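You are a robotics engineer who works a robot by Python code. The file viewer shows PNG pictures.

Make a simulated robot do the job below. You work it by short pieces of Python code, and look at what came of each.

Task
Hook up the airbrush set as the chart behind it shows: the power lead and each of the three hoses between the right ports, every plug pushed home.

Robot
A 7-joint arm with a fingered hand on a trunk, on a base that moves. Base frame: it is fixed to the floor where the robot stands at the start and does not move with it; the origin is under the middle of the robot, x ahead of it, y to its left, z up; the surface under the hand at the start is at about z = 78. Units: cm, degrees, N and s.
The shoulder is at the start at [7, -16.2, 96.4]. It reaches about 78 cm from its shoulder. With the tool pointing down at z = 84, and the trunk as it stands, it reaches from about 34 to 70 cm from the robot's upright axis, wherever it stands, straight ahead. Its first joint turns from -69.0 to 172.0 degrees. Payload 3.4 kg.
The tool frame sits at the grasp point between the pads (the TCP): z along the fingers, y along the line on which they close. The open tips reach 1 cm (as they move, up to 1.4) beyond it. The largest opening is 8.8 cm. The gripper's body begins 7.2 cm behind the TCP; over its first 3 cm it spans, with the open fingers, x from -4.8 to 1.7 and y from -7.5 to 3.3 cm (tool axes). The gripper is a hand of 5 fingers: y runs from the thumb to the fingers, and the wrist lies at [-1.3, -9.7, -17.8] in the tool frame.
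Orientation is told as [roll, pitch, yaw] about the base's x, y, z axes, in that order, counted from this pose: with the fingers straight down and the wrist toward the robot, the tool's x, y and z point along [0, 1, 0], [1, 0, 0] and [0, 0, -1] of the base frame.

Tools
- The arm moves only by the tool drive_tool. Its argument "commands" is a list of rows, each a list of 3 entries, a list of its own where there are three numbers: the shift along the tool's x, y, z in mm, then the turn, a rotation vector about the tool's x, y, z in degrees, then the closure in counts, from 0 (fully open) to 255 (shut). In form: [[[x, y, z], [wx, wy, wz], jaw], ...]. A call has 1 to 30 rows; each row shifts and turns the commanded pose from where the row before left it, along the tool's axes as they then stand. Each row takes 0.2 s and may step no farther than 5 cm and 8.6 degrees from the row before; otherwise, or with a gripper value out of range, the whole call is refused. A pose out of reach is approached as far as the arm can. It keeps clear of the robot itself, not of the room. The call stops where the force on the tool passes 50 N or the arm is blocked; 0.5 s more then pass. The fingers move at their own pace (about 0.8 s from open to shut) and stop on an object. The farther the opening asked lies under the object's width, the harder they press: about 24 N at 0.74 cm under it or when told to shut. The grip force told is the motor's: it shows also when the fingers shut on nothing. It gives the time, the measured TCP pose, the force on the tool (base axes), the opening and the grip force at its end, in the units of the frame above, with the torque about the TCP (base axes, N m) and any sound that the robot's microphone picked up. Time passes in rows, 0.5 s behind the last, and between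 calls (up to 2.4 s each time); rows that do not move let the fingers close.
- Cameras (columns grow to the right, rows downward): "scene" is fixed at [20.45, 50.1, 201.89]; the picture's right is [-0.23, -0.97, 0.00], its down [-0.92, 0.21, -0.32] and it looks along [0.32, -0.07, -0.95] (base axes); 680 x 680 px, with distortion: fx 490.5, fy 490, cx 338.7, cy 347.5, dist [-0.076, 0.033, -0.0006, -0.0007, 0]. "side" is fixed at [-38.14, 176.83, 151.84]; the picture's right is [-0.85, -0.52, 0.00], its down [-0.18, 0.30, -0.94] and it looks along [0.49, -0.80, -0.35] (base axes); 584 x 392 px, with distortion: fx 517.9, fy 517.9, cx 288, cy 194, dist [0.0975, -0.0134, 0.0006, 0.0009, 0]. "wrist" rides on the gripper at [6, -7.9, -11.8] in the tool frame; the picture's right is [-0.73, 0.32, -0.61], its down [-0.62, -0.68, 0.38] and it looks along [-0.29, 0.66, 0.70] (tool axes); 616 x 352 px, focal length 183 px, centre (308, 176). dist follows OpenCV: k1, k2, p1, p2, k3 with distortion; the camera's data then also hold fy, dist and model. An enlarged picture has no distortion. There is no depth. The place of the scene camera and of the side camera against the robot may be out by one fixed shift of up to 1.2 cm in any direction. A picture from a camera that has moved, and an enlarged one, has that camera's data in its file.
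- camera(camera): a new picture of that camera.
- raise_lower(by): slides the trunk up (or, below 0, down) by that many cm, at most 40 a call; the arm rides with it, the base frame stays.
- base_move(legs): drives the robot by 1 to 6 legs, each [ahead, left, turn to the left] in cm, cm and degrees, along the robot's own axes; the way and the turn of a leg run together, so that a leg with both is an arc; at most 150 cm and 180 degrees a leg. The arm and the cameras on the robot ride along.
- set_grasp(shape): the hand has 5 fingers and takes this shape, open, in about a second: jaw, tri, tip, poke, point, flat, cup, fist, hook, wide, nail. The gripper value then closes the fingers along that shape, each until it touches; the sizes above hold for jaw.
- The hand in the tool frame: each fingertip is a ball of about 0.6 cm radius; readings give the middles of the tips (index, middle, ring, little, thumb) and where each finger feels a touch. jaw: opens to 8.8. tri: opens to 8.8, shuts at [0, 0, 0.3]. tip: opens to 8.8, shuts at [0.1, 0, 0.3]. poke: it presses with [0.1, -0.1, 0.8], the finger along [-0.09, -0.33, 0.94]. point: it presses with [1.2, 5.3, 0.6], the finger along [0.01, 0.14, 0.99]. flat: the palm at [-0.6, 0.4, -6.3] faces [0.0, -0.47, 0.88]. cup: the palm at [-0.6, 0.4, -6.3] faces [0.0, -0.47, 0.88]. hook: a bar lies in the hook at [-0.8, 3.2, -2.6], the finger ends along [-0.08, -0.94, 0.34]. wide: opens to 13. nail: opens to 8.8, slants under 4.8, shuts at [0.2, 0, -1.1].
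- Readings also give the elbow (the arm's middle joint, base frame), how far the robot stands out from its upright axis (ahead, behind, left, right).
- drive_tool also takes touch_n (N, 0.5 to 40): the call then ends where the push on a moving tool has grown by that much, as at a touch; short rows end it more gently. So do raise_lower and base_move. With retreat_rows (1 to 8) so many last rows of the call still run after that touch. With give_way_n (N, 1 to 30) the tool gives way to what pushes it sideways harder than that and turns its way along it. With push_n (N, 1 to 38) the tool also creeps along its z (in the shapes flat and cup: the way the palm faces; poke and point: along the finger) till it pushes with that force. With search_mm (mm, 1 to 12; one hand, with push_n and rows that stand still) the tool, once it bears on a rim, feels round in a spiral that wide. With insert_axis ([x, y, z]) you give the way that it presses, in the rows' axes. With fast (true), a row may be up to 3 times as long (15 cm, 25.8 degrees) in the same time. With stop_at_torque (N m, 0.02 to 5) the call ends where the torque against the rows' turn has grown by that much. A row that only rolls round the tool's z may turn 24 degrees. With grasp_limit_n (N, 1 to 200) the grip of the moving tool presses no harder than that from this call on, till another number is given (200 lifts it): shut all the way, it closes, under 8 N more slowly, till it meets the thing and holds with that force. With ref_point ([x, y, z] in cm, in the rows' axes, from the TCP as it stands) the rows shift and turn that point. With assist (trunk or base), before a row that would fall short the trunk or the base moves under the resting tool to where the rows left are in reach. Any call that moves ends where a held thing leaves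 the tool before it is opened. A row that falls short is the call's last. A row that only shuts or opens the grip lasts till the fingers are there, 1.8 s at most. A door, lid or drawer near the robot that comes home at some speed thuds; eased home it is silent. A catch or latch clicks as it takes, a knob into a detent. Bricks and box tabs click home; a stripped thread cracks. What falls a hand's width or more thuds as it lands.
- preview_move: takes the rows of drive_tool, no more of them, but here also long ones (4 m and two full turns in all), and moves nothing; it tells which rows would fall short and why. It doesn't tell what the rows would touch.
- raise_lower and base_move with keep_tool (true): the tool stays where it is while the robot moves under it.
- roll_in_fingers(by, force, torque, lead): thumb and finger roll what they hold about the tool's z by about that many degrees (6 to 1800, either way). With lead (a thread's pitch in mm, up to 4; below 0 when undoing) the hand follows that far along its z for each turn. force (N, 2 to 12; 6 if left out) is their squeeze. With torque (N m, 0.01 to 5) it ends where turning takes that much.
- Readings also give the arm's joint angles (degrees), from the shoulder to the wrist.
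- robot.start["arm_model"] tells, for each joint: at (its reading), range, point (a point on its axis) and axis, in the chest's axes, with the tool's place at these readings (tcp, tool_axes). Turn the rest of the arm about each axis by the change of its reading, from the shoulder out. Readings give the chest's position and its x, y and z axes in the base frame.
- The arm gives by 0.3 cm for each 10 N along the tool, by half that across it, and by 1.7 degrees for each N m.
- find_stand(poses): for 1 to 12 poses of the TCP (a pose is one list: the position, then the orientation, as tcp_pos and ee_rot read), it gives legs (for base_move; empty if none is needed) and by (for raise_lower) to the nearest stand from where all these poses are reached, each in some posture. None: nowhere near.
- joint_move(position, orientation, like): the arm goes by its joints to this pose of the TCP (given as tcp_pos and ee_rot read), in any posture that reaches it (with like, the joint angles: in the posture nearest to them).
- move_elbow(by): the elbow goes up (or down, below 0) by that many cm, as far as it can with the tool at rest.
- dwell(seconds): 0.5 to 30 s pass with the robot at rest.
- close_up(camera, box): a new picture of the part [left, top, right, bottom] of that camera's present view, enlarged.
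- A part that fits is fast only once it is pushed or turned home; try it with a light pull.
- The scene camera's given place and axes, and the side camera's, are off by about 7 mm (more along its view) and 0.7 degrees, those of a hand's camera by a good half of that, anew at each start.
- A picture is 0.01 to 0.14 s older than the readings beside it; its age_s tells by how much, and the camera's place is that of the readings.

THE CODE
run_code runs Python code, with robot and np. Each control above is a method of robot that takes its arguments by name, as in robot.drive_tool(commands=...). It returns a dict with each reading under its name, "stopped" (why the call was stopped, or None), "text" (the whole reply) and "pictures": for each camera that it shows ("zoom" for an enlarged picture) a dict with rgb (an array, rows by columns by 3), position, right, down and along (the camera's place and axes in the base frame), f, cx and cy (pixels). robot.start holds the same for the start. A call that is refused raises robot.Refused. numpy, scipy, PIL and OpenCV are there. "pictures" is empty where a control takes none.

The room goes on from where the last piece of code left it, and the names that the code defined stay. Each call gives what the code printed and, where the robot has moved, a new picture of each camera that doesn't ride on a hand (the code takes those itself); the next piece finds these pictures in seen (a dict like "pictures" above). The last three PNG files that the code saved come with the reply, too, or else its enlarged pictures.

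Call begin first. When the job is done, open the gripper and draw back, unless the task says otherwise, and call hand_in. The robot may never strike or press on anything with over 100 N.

Request:
begin()

```text
The code runs in /workdir/runs/start0.
clock: 0.0
tcp_pos: [58.54, -11.57, 102.39]
ee_rot: [0.0, 0.2, 0.0]
contact_force: [-0.2, 0.1, 0.3]
wrist_torque: [-0.03, 0.04, -0.02]
grip_width: 8.73
finger_force: 0.0
shape: jaw
fingertips: [[0.51, 4.89, 0.17], [-0.89, 4.99, 0.29], [-2.3, 5.08, 0.05], [-3.53, 4.82, -1.6], [0.01, -5.06, 0.05]]
joint angles: [123.9, 30.7, -97.2, 77.2, 89.3, -80.8, 46.6]
elbow: [30.4, -29.68, 111.8]
trunk travel left (down, up): [-45.0, 49.0]
robot x, y, heading: [-0.36, -0.26, -0.1]
stands out: [64.9, 26.1, 26.1, 36.6]
chest position: [-0.0, -0.14, 96.41]
chest axes: [[1.0, 0.0, -0.001], [0.0, 1.0, 0.0014], [0.001, -0.0014, 1.0]]
at 0 s; pictures: scene, side
```

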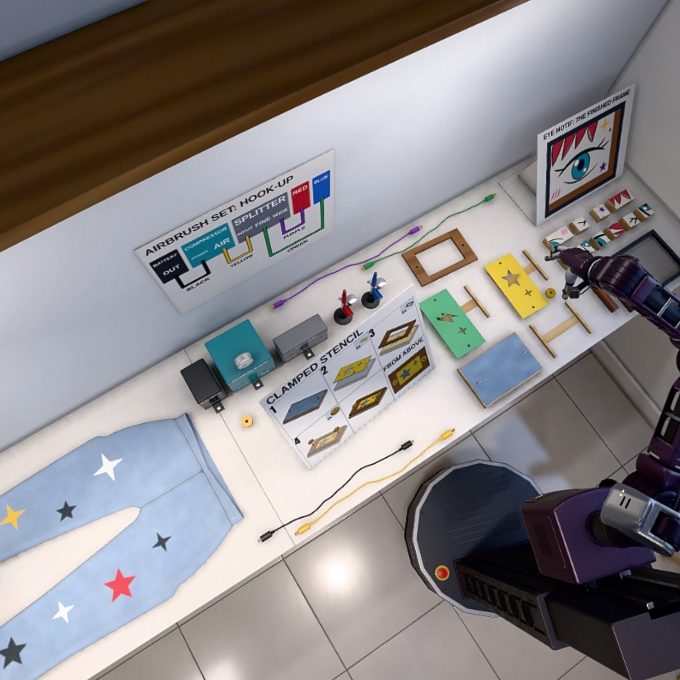

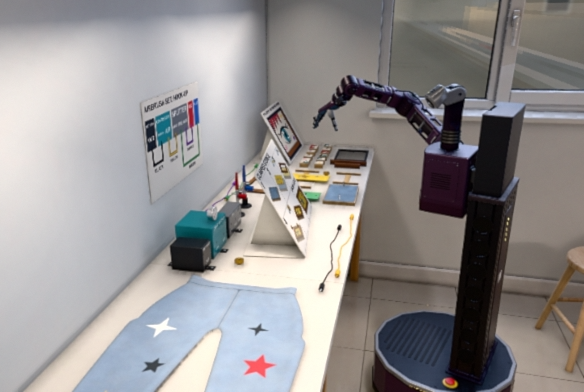

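```python
from PIL import Image
print(robot.start.keys())
print(robot.start["arm_model"])
def save(r,name,key='zoom'):
    Image.fromarray(r['pictures'][key]['rgb']).save(name)
r=robot.close_up(camera='scene',box=[125,135,345,320]); save(r,'a.png'); print({k:v for k,v in r['pictures']['zoom'].items() if k!='rgb'}, r['pictures']['zoom']['rgb'].shape)
r=robot.close_up(camera='scene',box=[170,300,340,440]); save(r,'b.png')
r=robot.close_up(camera='scene',box=[260,180,510,350]); save(r,'c.png')
```

```text
dict_keys(['stopped', 'text', 'clock', 'tcp_pos', 'ee_rot', 'contact_force', 'wrist_torque', 'grip_width', 'finger_force', 'shape', 'fingertips', 'joint angles', 'elbow', 'trunk travel left (down, up)', 'robot x, y, heading', 'stands out', 'chest position', 'chest axes', 'pictures', 'arm_model'])
{'at': [123.89, 30.73, -97.24, 77.18, 89.33, -80.8, 46.62], 'range': [[-66.0, 170.0], [-23.0, 147.0], [-147.0, 147.0], [2.0, 144.0], [-164.0, 164.0], [-81.0, 81.0], [-172.0, 172.0]], 'point': [[6.91, -9.38, 0.02], [6.91, -16.03, 0.03], [13.52, -20.76, 4.48], [30.34, -29.37, 15.39], [37.33, -25.32, 18.95], [48.64, -12.57, 23.91], [51.95, -12.58, 19.52]], 'axis': [[0.0, -1.0, 0.0014], [0.5584, -0.0011, -0.8295], [0.7131, -0.5104, 0.4807], [-0.5005, 0.1096, 0.8588], [0.6369, 0.7184, 0.2796], [0.5804, -0.6856, 0.4394], [0.6026, -0.0012, -0.798]], 'slides': [False, False, False, False, False, False, False], 'tcp': [58.34, -11.34, 6.14], 'tool_axes': [[-0.0007, 1.0, -0.002], [1.0, 0.0007, 0.001], [0.001, -0.002, -1.0]]}
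{'position': array([ 20.45,  50.1 , 201.89]), 'right': array([-0.2262, -0.9741,  0.    ]), 'down': array([-0.9216,  0.2141, -0.3238]), 'along': array([ 0.3154, -0.0733, -0.9461]), 'f': 1480.8, 'cx': 660.4, 'cy': 710.2, 'age_s': 0.119} (680, 680, 3)
at 0 s; pictures: a.png, b.png, c.png
```

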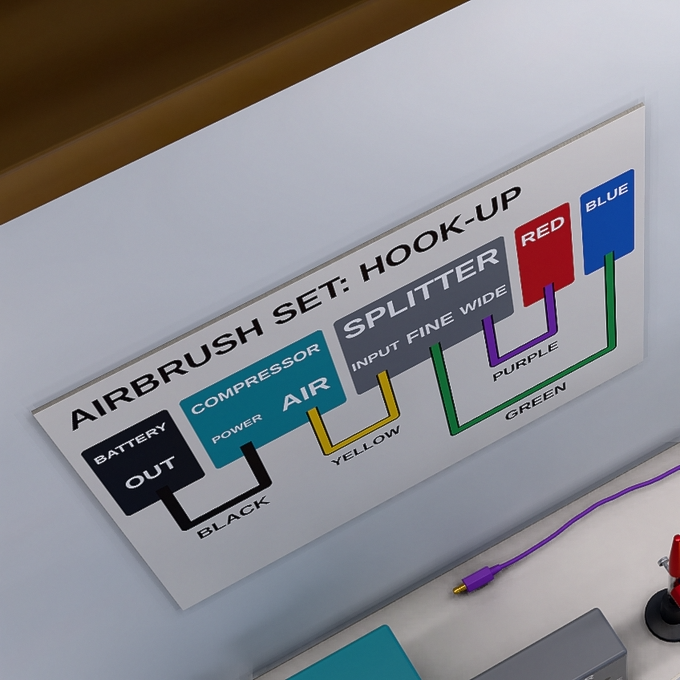

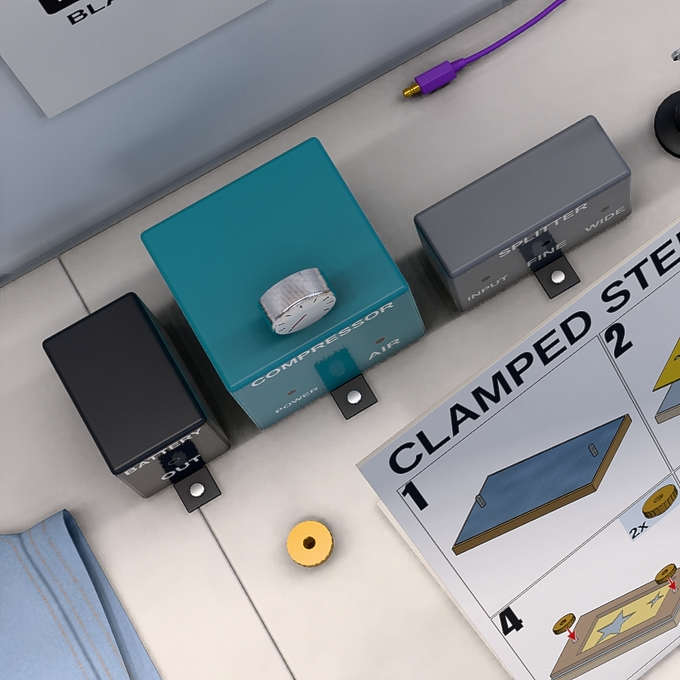

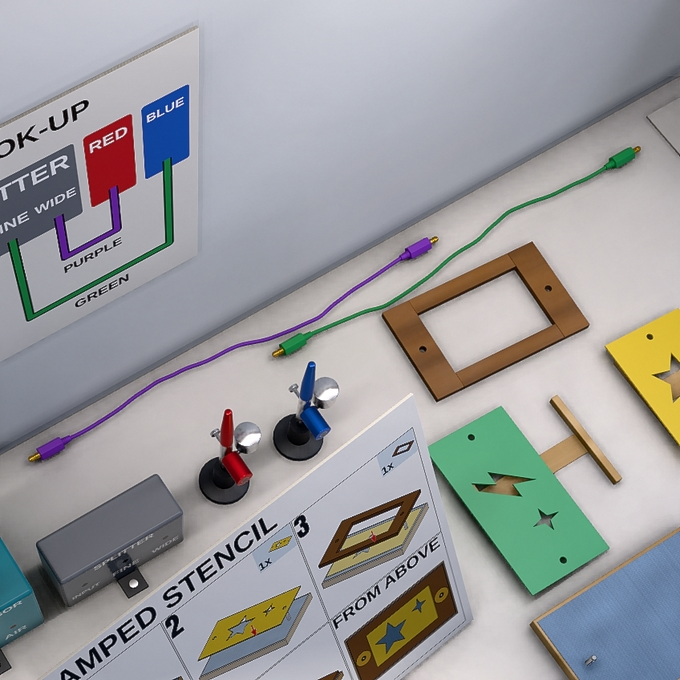

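```python
r=robot.close_up(camera='scene',box=[310,255,410,355]); save(r,'a.png')
r=robot.close_up(camera='side',box=[160,130,330,300]); save(r,'b.png')
r=robot.close_up(camera='scene',box=[245,380,465,560]); save(r,'c.png')
```

```text
at 0 s; pictures: a.png, b.png, c.png
```

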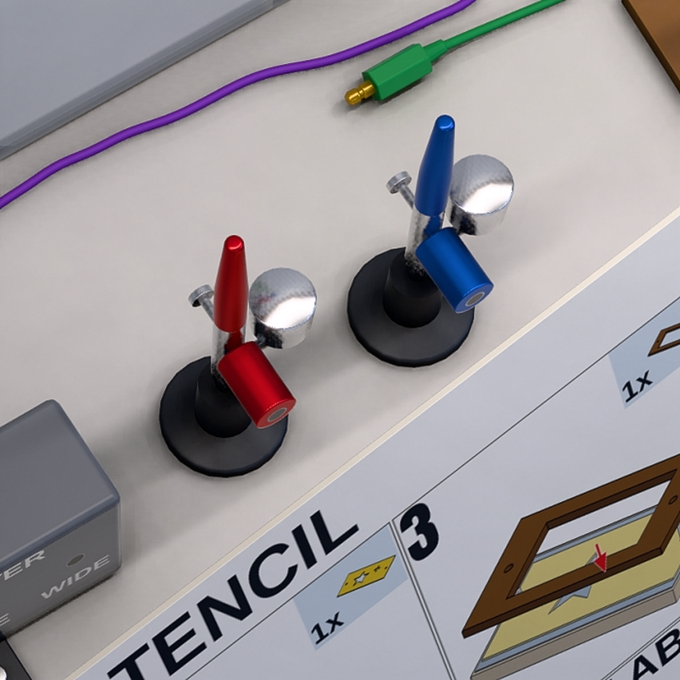

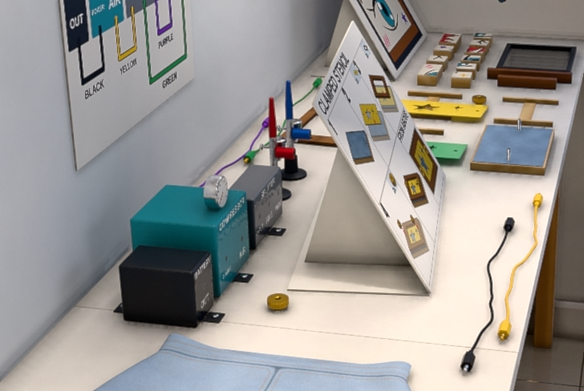

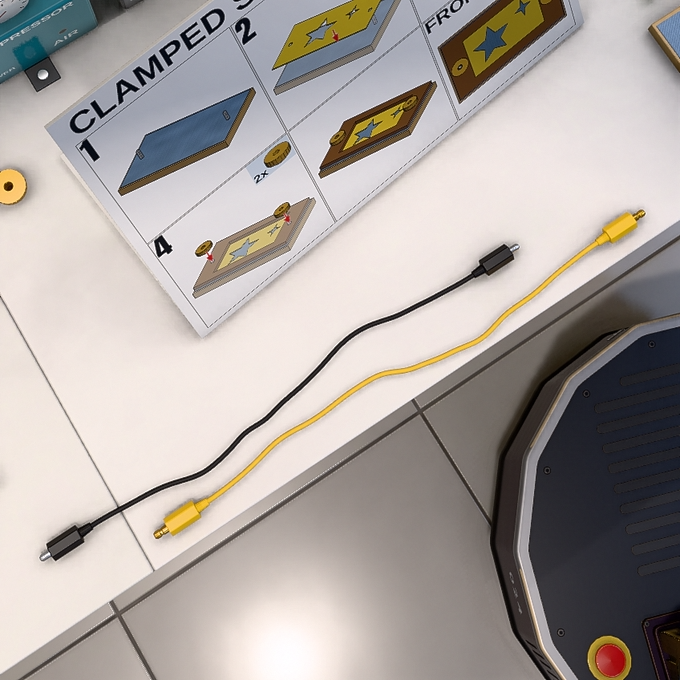

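```python
import cv2
np.set_printoptions(precision=2,suppress=True,linewidth=160)
S=robot.start['pictures']
for k in S: print(k,{a:b for a,b in S[k].items() if a!='rgb'})
def ray(p,u,v):
    if p.get('dist') is not None:
        K=np.array([[p['f'],0,p['cx']],[0,p.get('fy',p['f']),p['cy']],[0,0,1.]])
        x,y=cv2.undistortPoints(np.array([[[u,v]]],float),K,np.array(p['dist'],float))[0,0]
    else:
        x=(u-p['cx'])/p['f']; y=(v-p['cy'])/p.get('fy',p['f'])
    d=x*np.array(p['right'])+y*np.array(p['down'])+np.array(p['along'])
    return np.array(p['position'],float),d/np.linalg.norm(d)
def onz(p,u,v,z):
    o,d=ray(p,u,v); return o+d*(z-o[2])/d[2]
def tri(*obs):
    A=np.zeros((3,3));b=np.zeros(3);rs=[]
    for p,u,v in obs:
        o,d=ray(p,u,v);M=np.eye(3)-np.outer(d,d);A+=M;b+=M@o;rs.append((o,M))
    x=np.linalg.solve(A,b)
    return x,[round(float(np.linalg.norm(M@(x-o))),2) for o,M in rs]
def proj(p,X):
    X=np.asarray(X,float)-np.array(p['position'])
    x=X@np.array(p['right']);y=X@np.array(p['down']);z=X@np.array(p['along'])
    x=x/z;y=y/z
    if p.get('dist') is not None:
        k1,k2,p1,p2,k3=p['dist'];r2=x*x+y*y;f=1+k1*r2+k2*r2**2+k3*r2**3
        x,y=x*f+2*p1*x*y+p2*(r2+2*x*x),y*f+p1*(r2+2*y*y)+2*p2*x*y
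    return np.stack([p['cx']+p['f']*x,p['cy']+p.get('fy',p['f'])*y],-1)
def zoom(cam,box,name=None):
    r=robot.close_up(camera=cam,box=box);p=r['pictures']['zoom']
    if name: Image.fromarray(p['rgb']).save(name)
    return p
Z1=zoom('scene',[170,300,340,440]); Z2=zoom('side',[160,130,330,300]);Z3=zoom('scene',[245,380,465,560]);Z4=zoom('scene',[260,180,510,350]);Z5=zoom('scene',[310,255,410,355])
print('nut',tri((Z1,310,541),(Z2,277,298)))
print('black plug L',tri((Z3,65,541),(Z2,468,362)))
print('black plug R',tri((Z3,495,258),(Z2,508,225)))
print('yel plug L',tri((Z3,182,516),(Z2,504,330)))
print('yel plug R',tri((Z3,620,226),(Z2,537,201)))
print('red tip',tri((Z5,234,241),(Z2,272,98)))
print('blue tip',tri((Z5,445,120),(Z2,288,81)))
print('red port',tri((Z5,277,413),(Z2,295,152)))
print('blue port',tri((Z5,474,298),(Z2,310,135)))
print('sign top L',tri((Z3,46,124),(Z2,313,110)))
print('sign bot L',tri((Z3,202,335),(Z2,431,293)))
print('sign top R',tri((Z4,412,395),(Z2,354,22)))
print('bat screw',tri((Z1,196,489),(Z2,215,316)))
print('comp screw',tri((Z1,354,397),(Z2,244,276)))
print('spl screw',tri((Z1,558,276),(Z2,276,230)))
print('bat top FL',tri((Z1,113,474),(Z2,186,279)))
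print('comp top FL',tri((Z1,231,390),(Z2,215,226)))
print('comp top BL',tri((Z1,141,235),(Z2,131,218)))
for uv in [(290,553),(420,470),(600,345),(150,640)]: print('edge',onz(S['scene'],*uv,78))
for uv in [(185,347),(500,183),(30,435)]: print('wall',onz(S['scene'],*uv,78))
zoom('side',[195,160,275,275],'a.png');zoom('side',[215,150,275,210],'b.png');zoom('scene',[175,315,275,415],'c.png')
```

```text
scene {'position': array([ 20.45,  50.1 , 201.89]), 'right': array([-0.23, -0.97,  0.  ]), 'down': array([-0.92,  0.21, -0.32]), 'along': array([ 0.32, -0.07, -0.95]), 'f': 490.5, 'cx': 338.7, 'cy': 347.5, 'fy': 490.0, 'dist': array([-0.08,  0.03, -0.  , -0.  ,  0.  ]), 'model': 'radial', 'age_s': 0.119}
wrist {'position': array([ 50.82,  -5.74, 114.16]), 'right': array([ 0.33, -0.73,  0.61]), 'down': array([-0.68, -0.62, -0.38]), 'along': array([ 0.66, -0.29, -0.7 ]), 'f': 182.6, 'cx': 308.0, 'cy': 176.0, 'age_s': 0.11}
side {'position': array([-38.14, 176.83, 151.84]), 'right': array([-0.85, -0.52,  0.  ]), 'down': array([-0.18,  0.3 , -0.94]), 'along': array([ 0.49, -0.8 , -0.35]), 'f': 517.9, 'cx': 288.0, 'cy': 194.0, 'fy': 517.9, 'dist': array([ 0.1 , -0.01,  0.  ,  0.  ,  0.  ]), 'model': 'radial', 'age_s': 0.114}
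nut (array([46.74, 67.13, 80.16]), [0.64, 0.64])
black plug L (array([18.74, 67.65, 79.51]), [0.71, 0.71])
black plug R (array([32.04, 29.8 , 79.5 ]), [0.62, 0.62])
yel plug L (array([18.5 , 58.58, 79.5 ]), [0.67, 0.67])
yel plug R (array([32.26, 19.13, 79.43]), [0.59, 0.59])
red tip (array([69.37, 36.91, 95.03]), [0.58, 0.58])
blue tip (array([72.38, 28.48, 95.03]), [0.51, 0.51])
red port (array([66.03, 35.94, 86.47]), [0.6, 0.6])
blue port (array([69.11, 27.48, 86.11]), [0.58, 0.58])
sign top L (array([ 44.94,  60.63, 104.15]), [0.62, 0.62])
sign bot L (array([31.39, 54.21, 79.25]), [0.74, 0.74])
sign top R (array([ 62.97,  23.21, 104.83]), [0.46, 0.46])
bat screw (array([51.78, 73.73, 79.23]), [0.77, 0.77])
comp screw (array([55.54, 62.87, 79.24]), [0.7, 0.7])
spl screw (array([60.78, 48.31, 79.17]), [0.56, 0.56])
bat top FL (array([52.46, 77.41, 85.75]), [0.42, 0.42])
comp top FL (array([54.84, 68.94, 89.13]), [0.6, 0.6])
comp top BL (array([65.75, 72.75, 89.23]), [0.64, 0.64])
edge [14.3  63.32 78.  ]
edge [25.94 28.15 78.  ]
edge [ 46.29 -29.17  78.  ]
edge [ 2.81 98.25 78.  ]
wall [71.23 80.72 78.  ]
wall [102.58 -19.85  78.  ]
wall [ 56.45 123.49  78.  ]
at 0 s; pictures: a.png, b.png, c.png
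```

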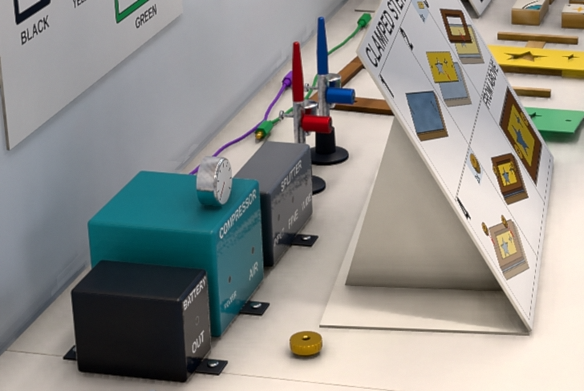

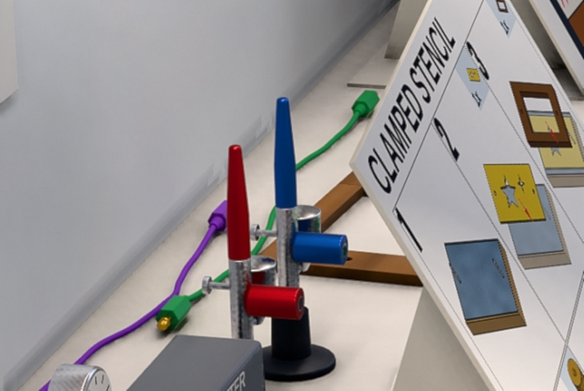

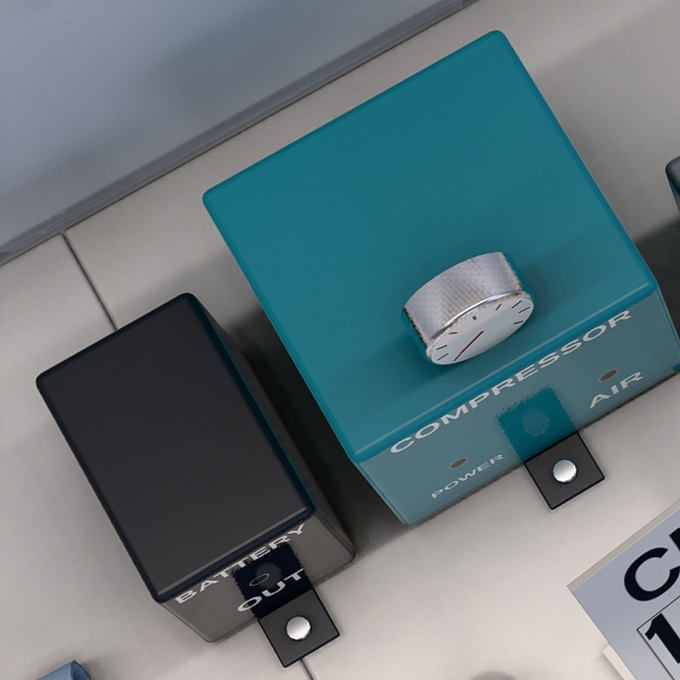

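```python
from scipy.spatial.transform import Rotation as Rot
r=robot.camera(camera='wrist'); print(r.keys()); W0=r['pictures']['wrist']; Image.fromarray(W0['rgb']).resize((1232,704),Image.LANCZOS).save('a.png')
zoom('side',[300,60,400,140],'b.png'); zoom('scene',[535,225,660,350],'c.png')
TH=np.radians(19.0)
A_=np.array([np.cos(TH),np.sin(TH),0]);B_=np.array([-np.sin(TH),np.cos(TH),0]);Z_=np.array([0,0,1.])
TB=np.stack([A_,B_,Z_],1)
def T(p): return TB.T@np.asarray(p,float)
def Bf(p): return TB@np.asarray(p,float)
for uv in [(0,235),(300,97),(520,3)]:
    print([T(onz(S['scene'],*uv,z)) for z in (150,160,170)])
for uv in [(0,450),(185,347),(260,309),(500,183),(610,110)]: print('wall',T(onz(S['scene'],*uv,78)))
```

```text
dict_keys(['stopped', 'text', 'taken', 'pictures'])
[array([ 85.91,  59.37, 150.  ]), array([ 76.22,  55.78, 160.  ]), array([ 66.54,  52.18, 170.  ])]
[array([ 84.63,  16.32, 150.  ]), array([ 75.19,  21.02, 160.  ]), array([ 65.75,  25.72, 170.  ])]
[array([ 83.5, -22.4, 150. ]), array([ 74.28, -10.23, 160.  ]), array([ 65.06,   1.93, 170.  ])]
wall [ 94.08 106.59  78.  ]
wall [93.63 53.13 78.  ]
wall [92.55 30.58 78.  ]
wall [ 90.52 -52.17  78.  ]
wall [  94.43 -102.92   78.  ]
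at 0 s; pictures: a.png, b.png, c.png
```

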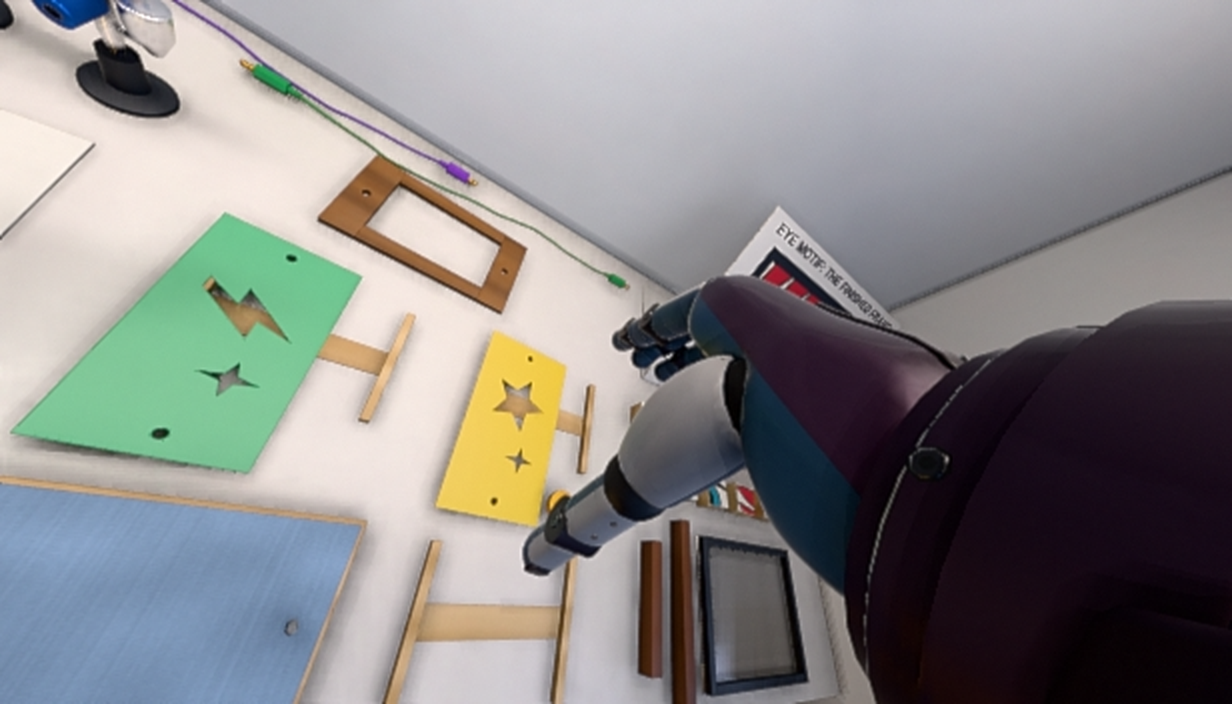

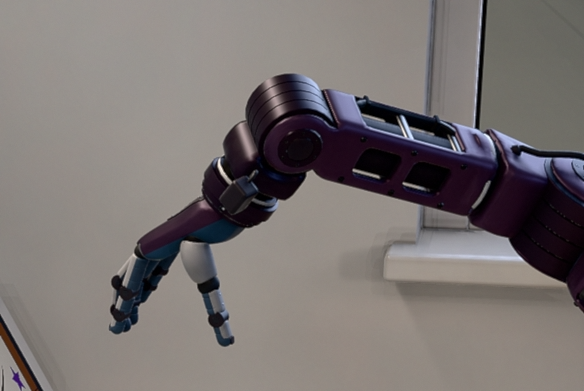

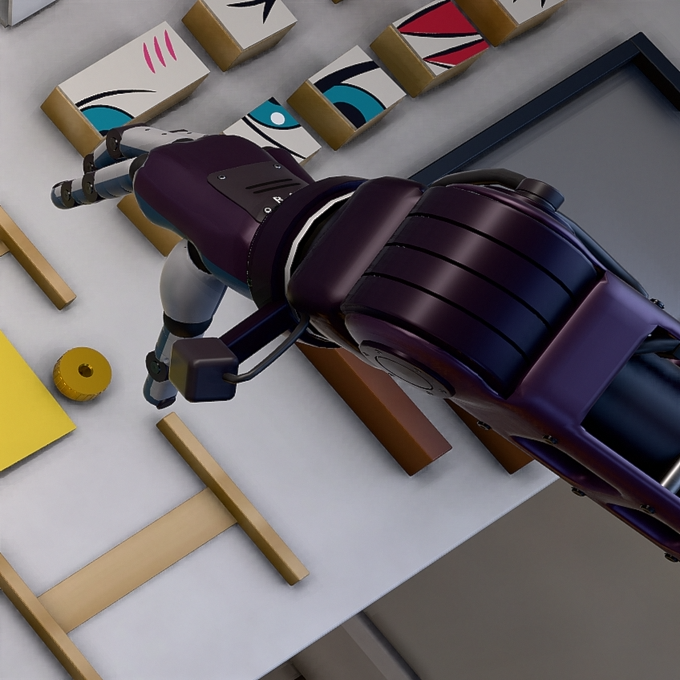

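```python
AM=robot.start['arm_model']
R0=np.array([[0,1,0],[1,0,0],[0,0,-1.]]).T
def e2R(e): return Rot.from_euler('xyz',e,degrees=True).as_matrix()@R0
def R2e(R): return Rot.from_matrix(R@R0.T).as_euler('xyz',degrees=True)
def rv(ax,deg): 
    ax=np.asarray(ax,float); return Rot.from_rotvec(ax/np.linalg.norm(ax)*np.radians(deg)).as_matrix()
ST=dict(robot.start); JAW=0
def upd(r):
    global ST
    if 'tcp_pos' in r: ST=r
    return r
def P(): return np.array(ST['tcp_pos'],float)
def RR(): return e2R(ST['ee_rot'])
def show(tag=''):
    b=ST['robot x, y, heading']
    print(tag,'T',T(P()),'rot',np.array(ST['ee_rot']),'F(T)',T(ST['contact_force']),'tq',T(ST['wrist_torque']),'w',ST['grip_width'],'ff',ST['finger_force'],'stop',ST['stopped'])
    print('   q',ST['joint angles'],'elb',T(ST['elbow']),'base',T([b[0],b[1],0])[:2],round(b[2]-19,1),'chest z',ST['chest position'][2])
PT=np.array(AM['point']);AX=np.array(AM['axis']);AX=AX/np.linalg.norm(AX,axis=1)[:,None];Q0=np.array(AM['at']);RNG=np.array(AM['range'])
def fk(q):
    R=np.eye(3);t=np.zeros(3);pts=[];axs=[]
    for i in range(7):
        pts.append(R@PT[i]+t);axs.append(R@AX[i])
        Ri=Rot.from_rotvec(AX[i]*np.radians(q[i]-Q0[i])).as_matrix()
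        t=t+R@(PT[i]-Ri@PT[i]);R=R@Ri
    return R@np.array(AM['tcp'])+t,R@np.array(AM['tool_axes']).T,np.array(pts),np.array(axs)
print(fk([0,0,0,0,0,0,0]))
upd(robot.raise_lower(by=25));show()
upd(robot.base_move(legs=[[0,0,19]]));show()
upd(robot.base_move(legs=[[0,30,0]]));show()
print(ST['text'])
```

```text
(array([  4.01, -14.9 , -77.01]), array([[-0. ,  0.8, -0.6],
       [ 1. , -0. , -0. ],
       [-0. , -0.6, -0.8]]), array([[  6.91,  -9.38,   0.02],
       [  6.91, -16.03,   0.03],
       [  6.91, -16.04,  -9.24],
       [  9.78, -16.08, -30.87],
       [  6.95, -16.1 , -39.23],
       [  6.96, -16.13, -56.98],
       [  6.96, -16.14, -62.48]]), array([[ 0., -1.,  0.],
       [-1.,  0., -0.],
       [ 0., -0., -1.],
       [ 0., -1.,  0.],
       [ 0., -0., -1.],
       [ 0., -1.,  0.],
       [ 0., -0., -1.]]))
 T [ 51.61 -30.05 127.17] rot [0.1 0.2 0. ] F(T) [0.57 0.44 0.2 ] tq [-0.02 -0.03 -0.03] w 8.73 ff 0.0 stop None
   q [123.8, 30.6, -96.9, 76.9, 89.3, -81.1, 46.4] elb [ 19.2  -37.71 136.31] base [-0.43 -0.13] -19.1 chest z 121.05
 T [ 58.46 -11.87 127.46] rot [ 0.1  0.1 18.9] F(T) [-0.03  0.22  0.3 ] tq [0.   0.01 0.02] w 8.73 ff 0.0 stop None
   q [123.9, 30.6, -96.9, 76.8, 89.4, -81.2, 46.4] elb [ 30.18 -29.81 136.82] base [-0.08  0.06] -0.3 chest z 121.05
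 T [ 58.53  18.11 127.35] rot [ 0.3  0.1 18.7] F(T) [ 0.53 -0.29 -0.1 ] tq [-0.02 -0.    0.  ] w 8.73 ff 0.1 stop None
   q [123.9, 30.6, -96.9, 76.8, 89.4, -81.2, 46.4] elb [ 30.52   0.36 136.45] base [ 0.31 30.41] -0.5 chest z 121.09
clock: 7.3
tcp_pos: [49.45, 36.18, 127.35]
ee_rot: [0.3, 0.1, 18.7]
contact_force: [0.6, -0.1, -0.1]
wrist_torque: [-0.02, -0.01, 0.0]
grip_width: 8.73
finger_force: 0.1
shape: jaw
fingertips: [[0.51, 4.89, 0.17], [-0.89, 4.99, 0.29], [-2.3, 5.08, 0.05], [-3.53, 4.82, -1.6], [0.01, -5.06, 0.05]]
joint angles: [123.9, 30.6, -96.9, 76.8, 89.4, -81.2, 46.4]
elbow: [28.74, 10.28, 136.45]
trunk travel left (down, up): [-69.8, 24.2]
robot x, y, heading: [-9.61, 28.85, 18.5]
stands out: [64.9, 26.1, 26.1, 36.7]
chest position: [-9.49, 28.49, 121.09]
chest axes: [[0.9474, 0.3201, -0.001], [-0.3201, 0.9474, 0.0028], [0.0018, -0.0023, 1.0]]
at 7 s; pictures: scene, side
```

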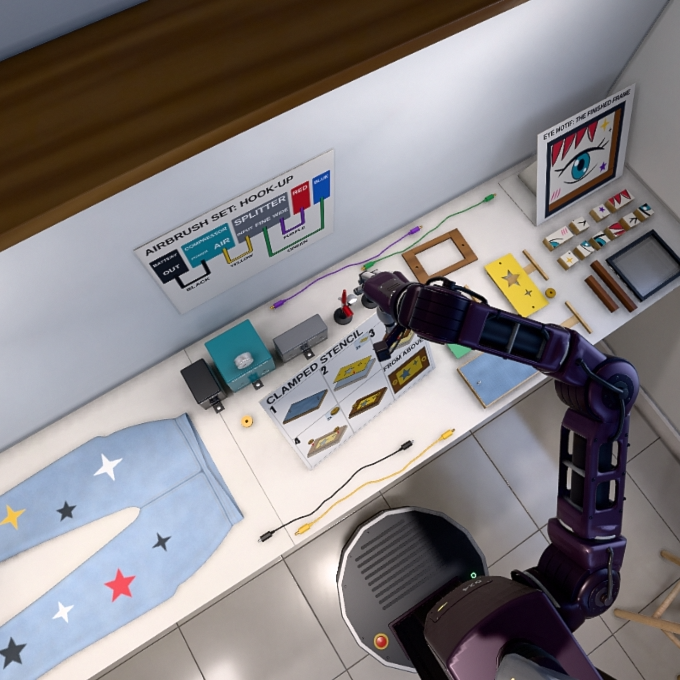

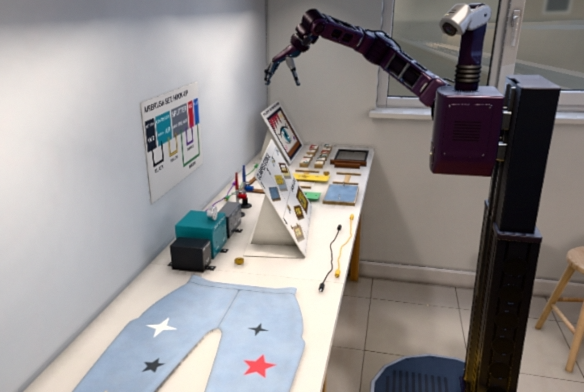

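```python
def RT(roll=0,pitch=0,yaw=0): return TB@Rot.from_euler('xyz',[roll,pitch,yaw],degrees=True).as_matrix()@R0
def mkrows(p0,Ra,way,jaw,step=3.0,astep=7.0):
    rows=[];p=np.array(p0,float);R=Ra.copy()
    for p1,R1 in way:
        w=Rot.from_matrix(R.T@R1).as_rotvec(degrees=True)
        n=int(max(1,np.ceil(np.linalg.norm(p1-p)/step),np.ceil(np.linalg.norm(w)/astep)))
        d=(p1-p)/n;dR=Rot.from_rotvec(w/n,degrees=True).as_matrix()
        for i in range(n):
            rows.append([[float(x) for x in R.T@d*10],[float(x) for x in w/n],int(jaw)]);R=R@dR
        p=np.array(p1,float)
    return rows
def go(pT=None,R=None,jaw=None,step=3.0,astep=7.0,hold=0,quiet=False,**kw):
    global JAW
    if jaw is not None: JAW=jaw
    p1=P() if pT is None else Bf(pT); R1=RR() if R is None else R
    rows=mkrows(P(),RR(),[(p1,R1)],JAW,step,astep)+[[[0,0,0],[0,0,0],int(JAW)]]*hold
    while rows:
        r=upd(robot.drive_tool(commands=rows[:30],**kw));rows=rows[30:]
        if r['stopped']: break
    if not quiet: show()
    return r
def prev(pT,R):
    rows=mkrows(P(),RR(),[(Bf(pT),R)],JAW,5,8.5)
    if len(rows)>30: rows=mkrows(P(),RR(),[(Bf(pT),R)],JAW,15,25)
    return robot.preview_move(commands=rows)['text']
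PIC={}
def wpic(tag,name=None,box=None,scale=2):
    if box is None:
        p=robot.camera(camera='wrist')['pictures']['wrist']
    else:
        p=robot.close_up(camera='wrist',box=[int(x) for x in box])['pictures']['zoom']
    p=dict(p);p['tcp']=P();p['R']=RR();PIC[tag]=p
    if name:
        im=Image.fromarray(p['rgb']);im.resize((im.width*scale,im.height*scale),Image.LANCZOS).save(name)
    return p
p=wpic('w1','a.png'); print({k:(np.round(v,4).tolist() if k!='rgb' else 0) for k,v in p.items()})
print(prev([64,30,118],RT(0,-15,0)))
```

```text
{'position': [40.36, 39.19, 139.24], 'right': [0.5406, -0.5858, 0.6037], 'down': [-0.4468, -0.808, -0.3839], 'along': [0.7128, -0.0622, -0.6986], 'f': 182.6, 'cx': 308.0, 'cy': 176.0, 'age_s': 0.112, 'rgb': 0, 'tcp': [49.45, 36.18, 127.35], 'R': [[-0.3206, 0.9472, -0.0033], [0.9472, 0.3206, 0.0044], [0.0052, -0.0017, -1.0]]}
every row is in reach
fingertips at the last pose, as now bent (base frame): [[55.0, 51.5, 119.1], [55.5, 50.2, 119.0], [55.9, 48.8, 119.3], [55.8, 47.4, 120.8], [46.1, 47.9, 116.6]]
at 7 s; pictures: scene, side, a.png
```

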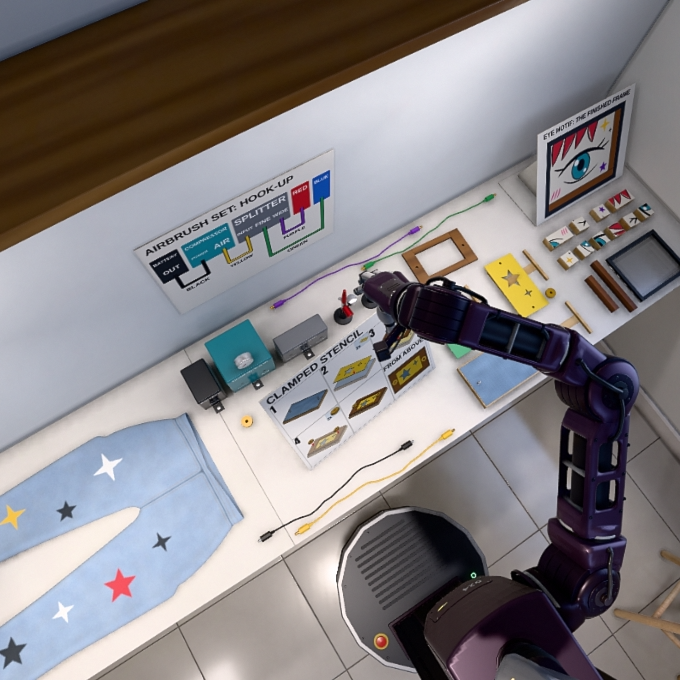

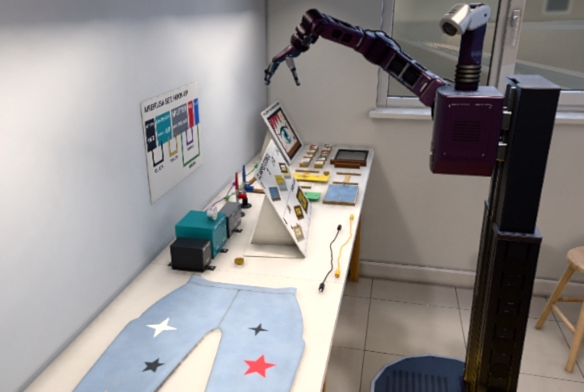

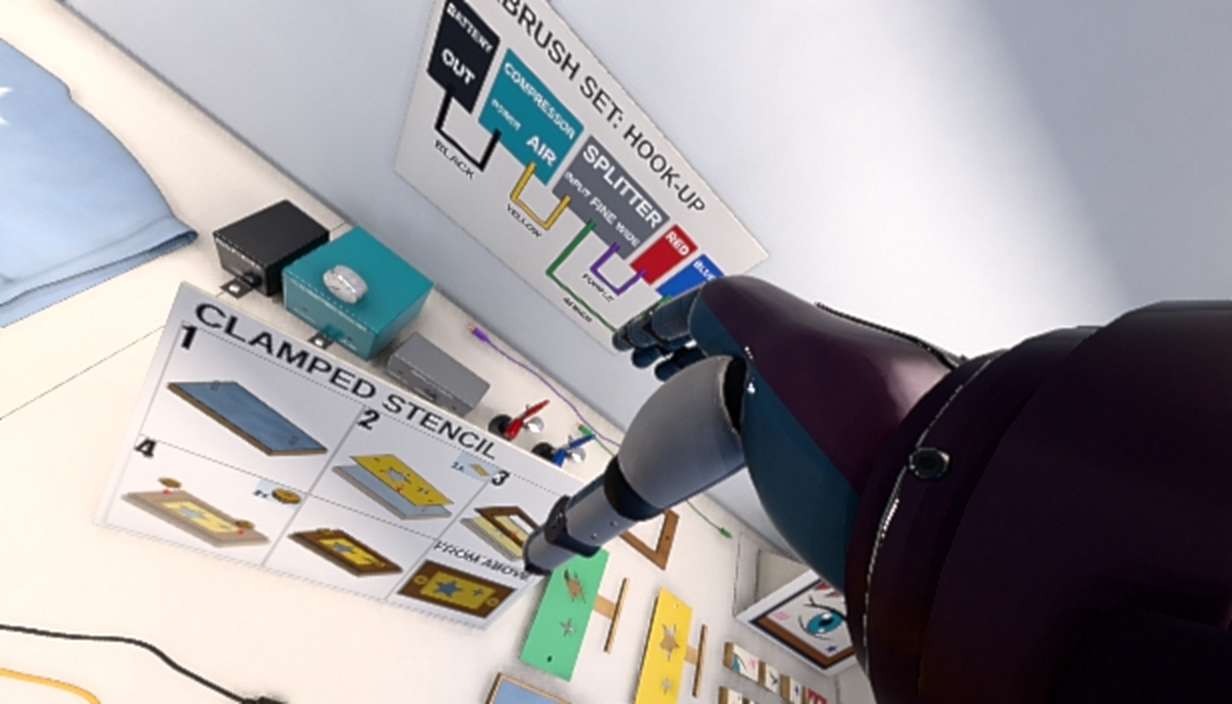

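```python
def upright(p,center,fov_cm,name=None,up=None,N=700):
    # re-project a picture to a virtual camera looking at center (base frame)
    o=np.array(p['position']);d=np.asarray(center)-o;L=np.linalg.norm(d);d/=L
    up=Z_ if up is None else up
    rt=np.cross(d,up);rt/=np.linalg.norm(rt);dn=np.cross(d,rt);f=N*L/fov_cm
    u,v=np.meshgrid(np.arange(N)-N/2,np.arange(N)-N/2)
    X=o+(d+u[...,None]/f*rt+v[...,None]/f*dn)*L
    uv=proj(p,X.reshape(-1,3)).reshape(N,N,2).astype(np.float32)
    im=cv2.remap(p['rgb'],uv[...,0],uv[...,1],cv2.INTER_CUBIC)
    if name: Image.fromarray(im).save(name)
    return dict(rgb=im,position=o,right=rt,down=dn,along=d,f=f,cx=N/2,cy=N/2,tcp=p.get('tcp'),R=p.get('R'))
def wz(tag,cT,half,name=None,scale=2):
    p=robot.camera(camera='wrist')['pictures']['wrist'];u,v=proj(p,Bf(cT))
    hw=half*616/352
    l=np.clip(u-hw,0,616-2*hw);t=np.clip(v-half,0,352-2*half)
    return wpic(tag,name,[l,t,l+2*hw,t+2*half],scale)
wz('v1',[68,25,88],75,'a.png')
upd(robot.base_move(legs=[[8,6,0]]));show()
go([74,22,114],RT(0,-15,0))
wz('v2',[70,28,84],110,'b.png')
```

```text
T [ 66.38  24.2  127.42] rot [ 0.2  0.1 18.6] F(T) [-0.41  0.35 -1.2 ] tq [0.02 0.   0.01] w 8.73 ff 0.0 stop None
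   q [123.9, 30.6, -96.9, 76.8, 89.4, -81.2, 46.4] elb [ 38.05   6.52 136.39] base [ 8.16 36.31] -0.8 chest z 121.13
 T [ 74.08  22.03 114.  ] rot [  0.  -15.   19.2] F(T) [-0.28  0.1   0.  ] tq [-0.02 -0.03  0.  ] w 8.73 ff 0.0 stop None
   q [112.0, 35.7, -110.0, 86.0, 63.0, -52.9, 63.5] elb [ 39.85   3.87 130.35] base [ 8.16 36.31] -0.8 chest z 121.25
at 11 s; pictures: scene, side, a.png, b.png
```

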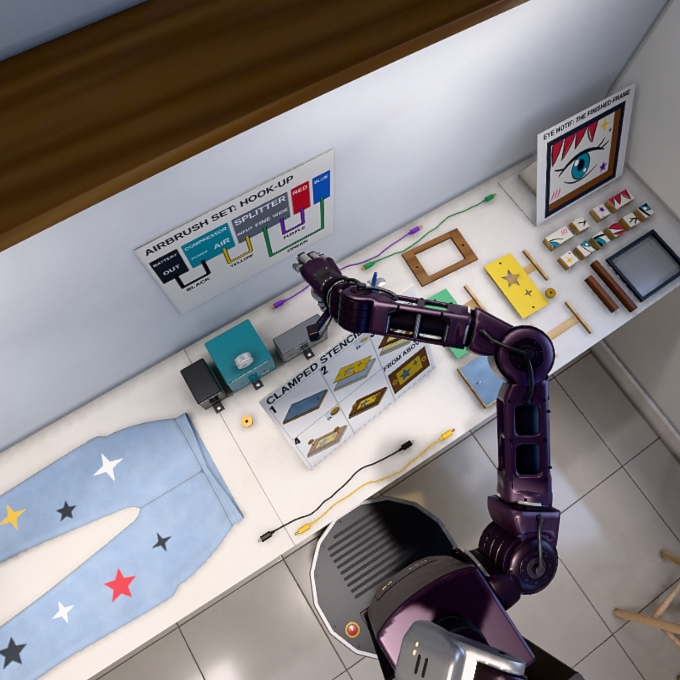

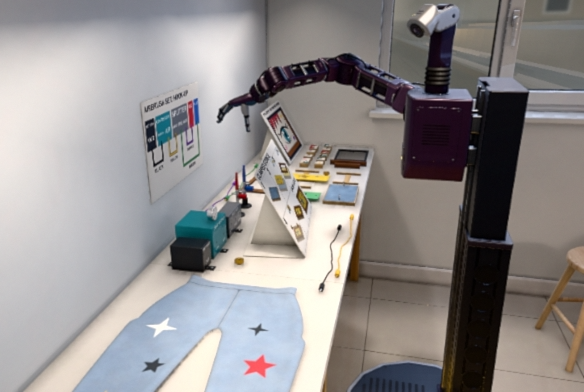

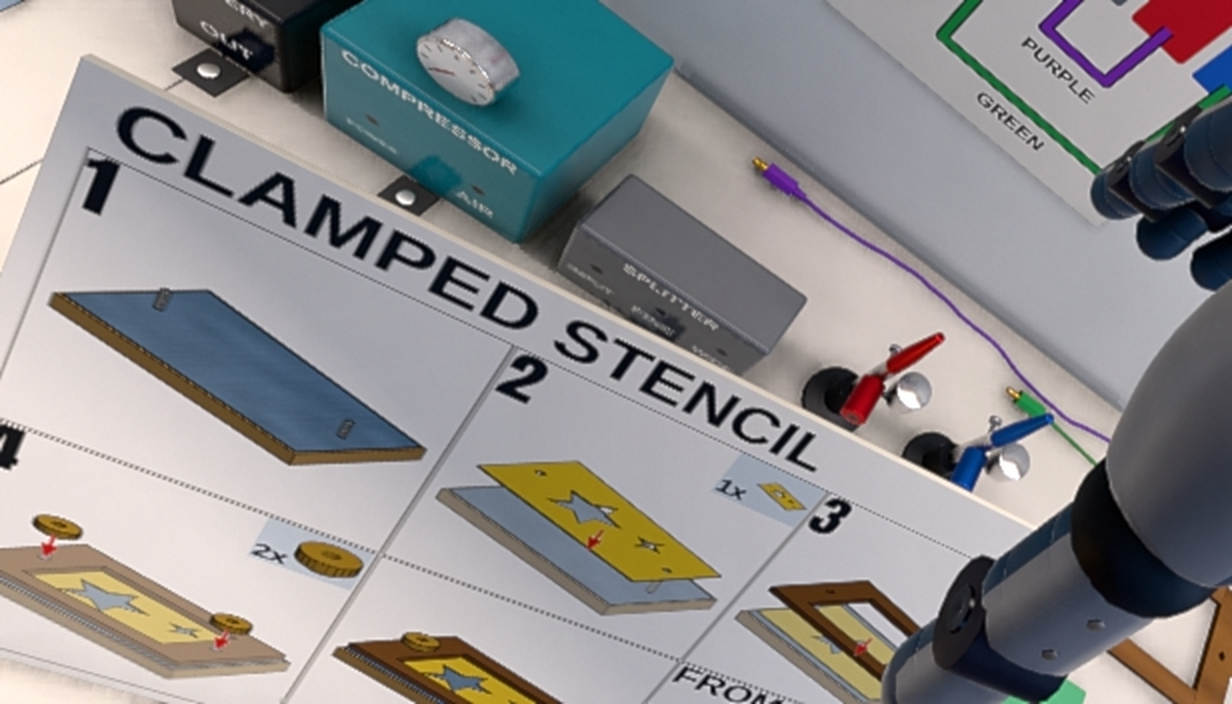

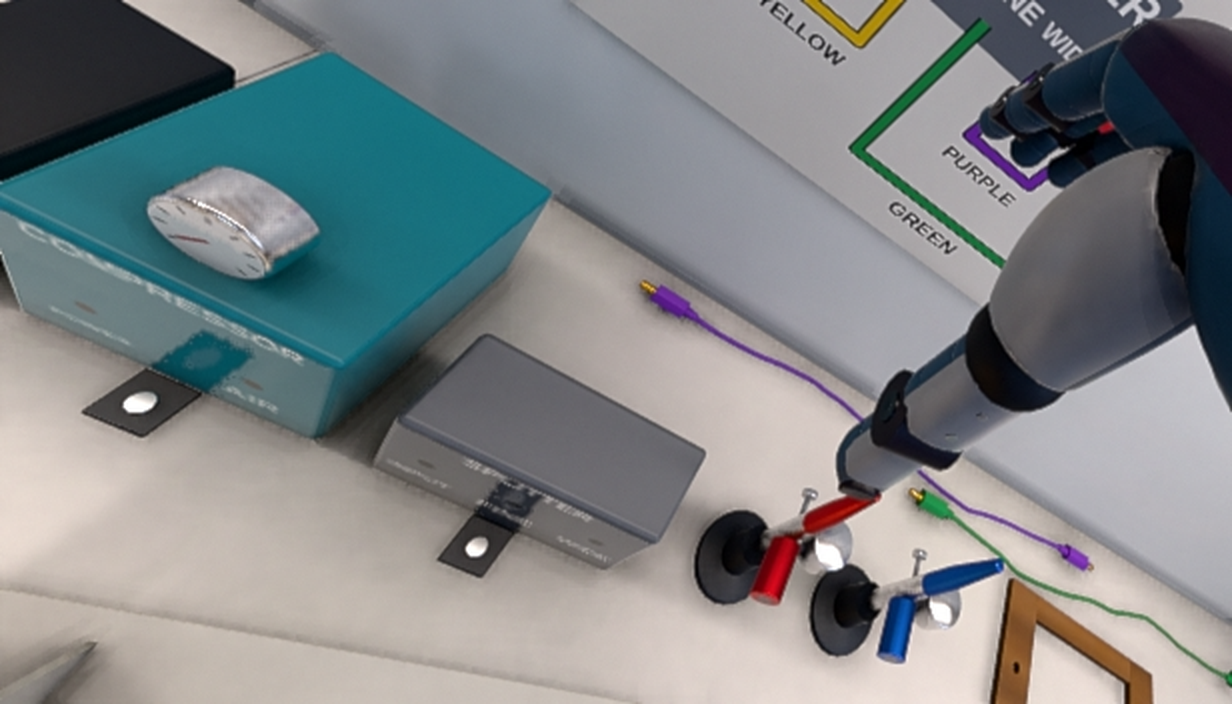

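```python
def tw(*obs):
    o=[(PIC[k],u/2,v/2) if isinstance(k,str) else (k,u,v) for k,u,v in obs]
    x,res=tri(*o); return T(x),res
print('comp screw',tw(('v1',405,197),('v2',140,402)),tw(('v1',405,197),('v2',140,402),(Z1,354,397)),tw((Z1,354,397),(Z2,244,276)))
print('red tip',tw(('v1',940,338),('v2',876,497)),tw((Z5,234,241),(Z2,272,98)))
print('blue tip',tw(('v1',1050,418),('v2',1000,566)),tw((Z5,445,120),(Z2,288,81)))
print('purple plug L',tw(('v1',777,178),('v2',671,301)))
print('comp top BR',tw(('v1',673,60),('v2',551,192)))
print('spl top BL',tw(('v1',632,174),('v2',488,335)))
print('spl top BR',tw(('v1',806,297),('v2',705,453)))
print('sign TL',tw(('w1',182,283),('v1',82,56)),tw((Z3,46,124),(Z2,313,110)),tw(('v1',82,56),(Z3,46,124)),tw(('v1',82,56),(Z2,313,110)))
print('sign top line',[T(onz(PIC['v1'],u/2,v/2,103.5)) for u,v in [(82,56),(560,292),(1025,528)]])
print('sign base rear',[T(onz(PIC['v2'],u/2,v/2,78.3)) for u,v in [(0,589),(300,641),(630,700)]], 'wedge tip',T(onz(PIC['v2'],95/2,641/2,78.3)))
print('wall',[T(onz(PIC['v2'],u/2,v/2,78)) for u,v in [(250,5),(560,197),(860,405),(1225,645)]])
zoom('side',[240,130,330,270],'a.png')
zoom('scene',[480,85,660,245],'b.png')
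```

```text
comp screw (array([72.91, 40.97, 76.32]), [0.02, 0.02]) (array([73.71, 41.33, 75.5 ]), [0.48, 0.63, 1.11]) (array([72.98, 41.36, 79.24]), [0.7, 0.7])
red tip (array([77.25, 11.35, 93.79]), [0.06, 0.06]) (array([77.61, 12.32, 95.03]), [0.58, 0.58])
blue tip (array([77.29,  2.37, 93.88]), [0.09, 0.09]) (array([77.71,  3.36, 95.03]), [0.51, 0.51])
purple plug L (array([88.1 , 24.88, 80.06]), [0.23, 0.23])
comp top BR (array([88.  , 35.18, 83.97]), [0.07, 0.07])
spl top BL (array([78.96, 31.6 , 84.47]), [0.09, 0.09])
spl top BR (array([78.55, 18.47, 85.45]), [0.07, 0.07])
sign TL (array([ 50.92,  23.91, 139.24]), [0.0, 0.0]) (array([ 62.23,  42.7 , 104.15]), [0.62, 0.62]) (array([ 62.54,  42.86, 102.86]), [0.65, 0.65]) (array([ 61.65,  42.31, 103.86]), [0.08, 0.08])
sign top line [array([ 61.67,  42.47, 103.5 ]), array([ 63.58,  27.74, 103.5 ]), array([ 66.15,   5.91, 103.5 ])]
sign base rear [array([66.31, 37.75, 78.3 ]), array([67.55, 28.45, 78.3 ]), array([69.45, 13.73, 78.3 ])] wedge tip [65.85 34.13 78.3 ]
wall [array([91.44, 56.39, 78.  ]), array([91.79, 35.56, 78.  ]), array([90.51,  6.63, 78.  ]), array([ 89.46, -45.43,  78.  ])]
at 11 s; pictures: a.png, b.png
```

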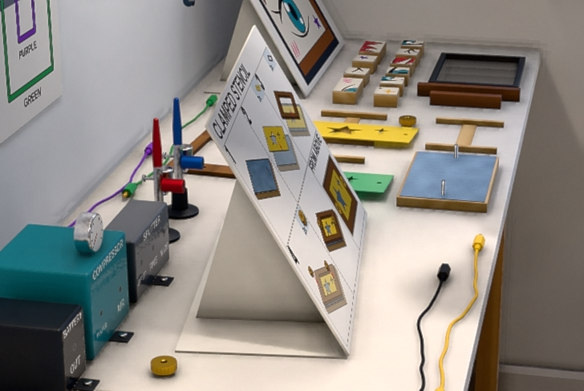

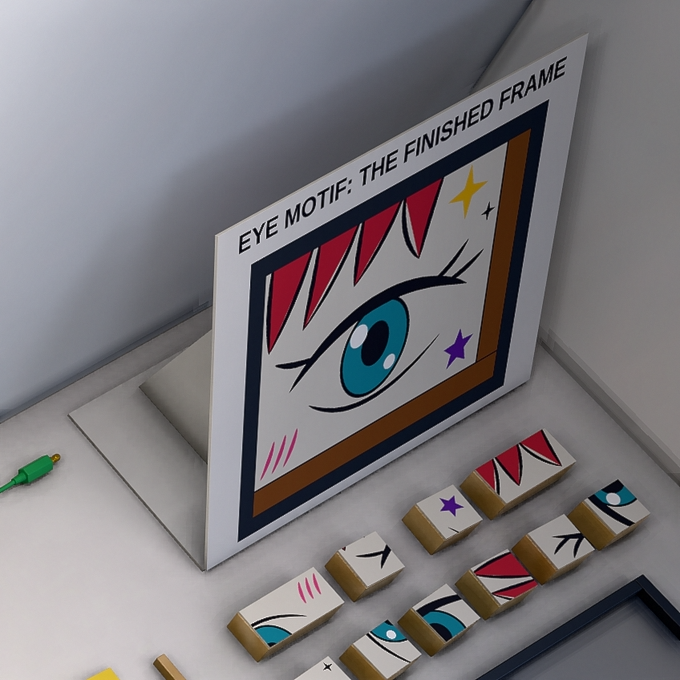

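```python
SG0=zoom('scene',[240,270,450,480]); SG0s=zoom('side',[240,130,330,270])
go([64.5,22,112],RT(0,0,7))
go([64.5,22,101.8],RT(0,0,7),touch_n=4)
wpic('t','a.png'); zoom('side',[220,100,330,200],'b.png')
```

```text
T [ 64.28  22.05 112.11] rot [-0.2 -0.1 25.7] F(T) [-0.38 -0.19  0.  ] tq [0.03 0.01 0.01] w 8.74 ff 0.1 stop None
   q [116.3, 43.4, -110.0, 101.3, 78.2, -61.5, 55.4] elb [ 36.91   0.58 130.88] base [ 8.16 36.31] -0.8 chest z 121.24
 T [ 64.56  22.05 101.68] rot [ 0.   0.  26.2] F(T) [0.73 0.28 0.7 ] tq [-0.05  0.03  0.01] w 8.74 ff 0.0 stop None
   q [105.6, 43.2, -115.2, 102.9, 63.5, -52.7, 64.7] elb [ 38.26   0.56 126.27] base [ 8.16 36.31] -0.8 chest z 121.21
at 17 s; pictures: scene, side, a.png, b.png
```

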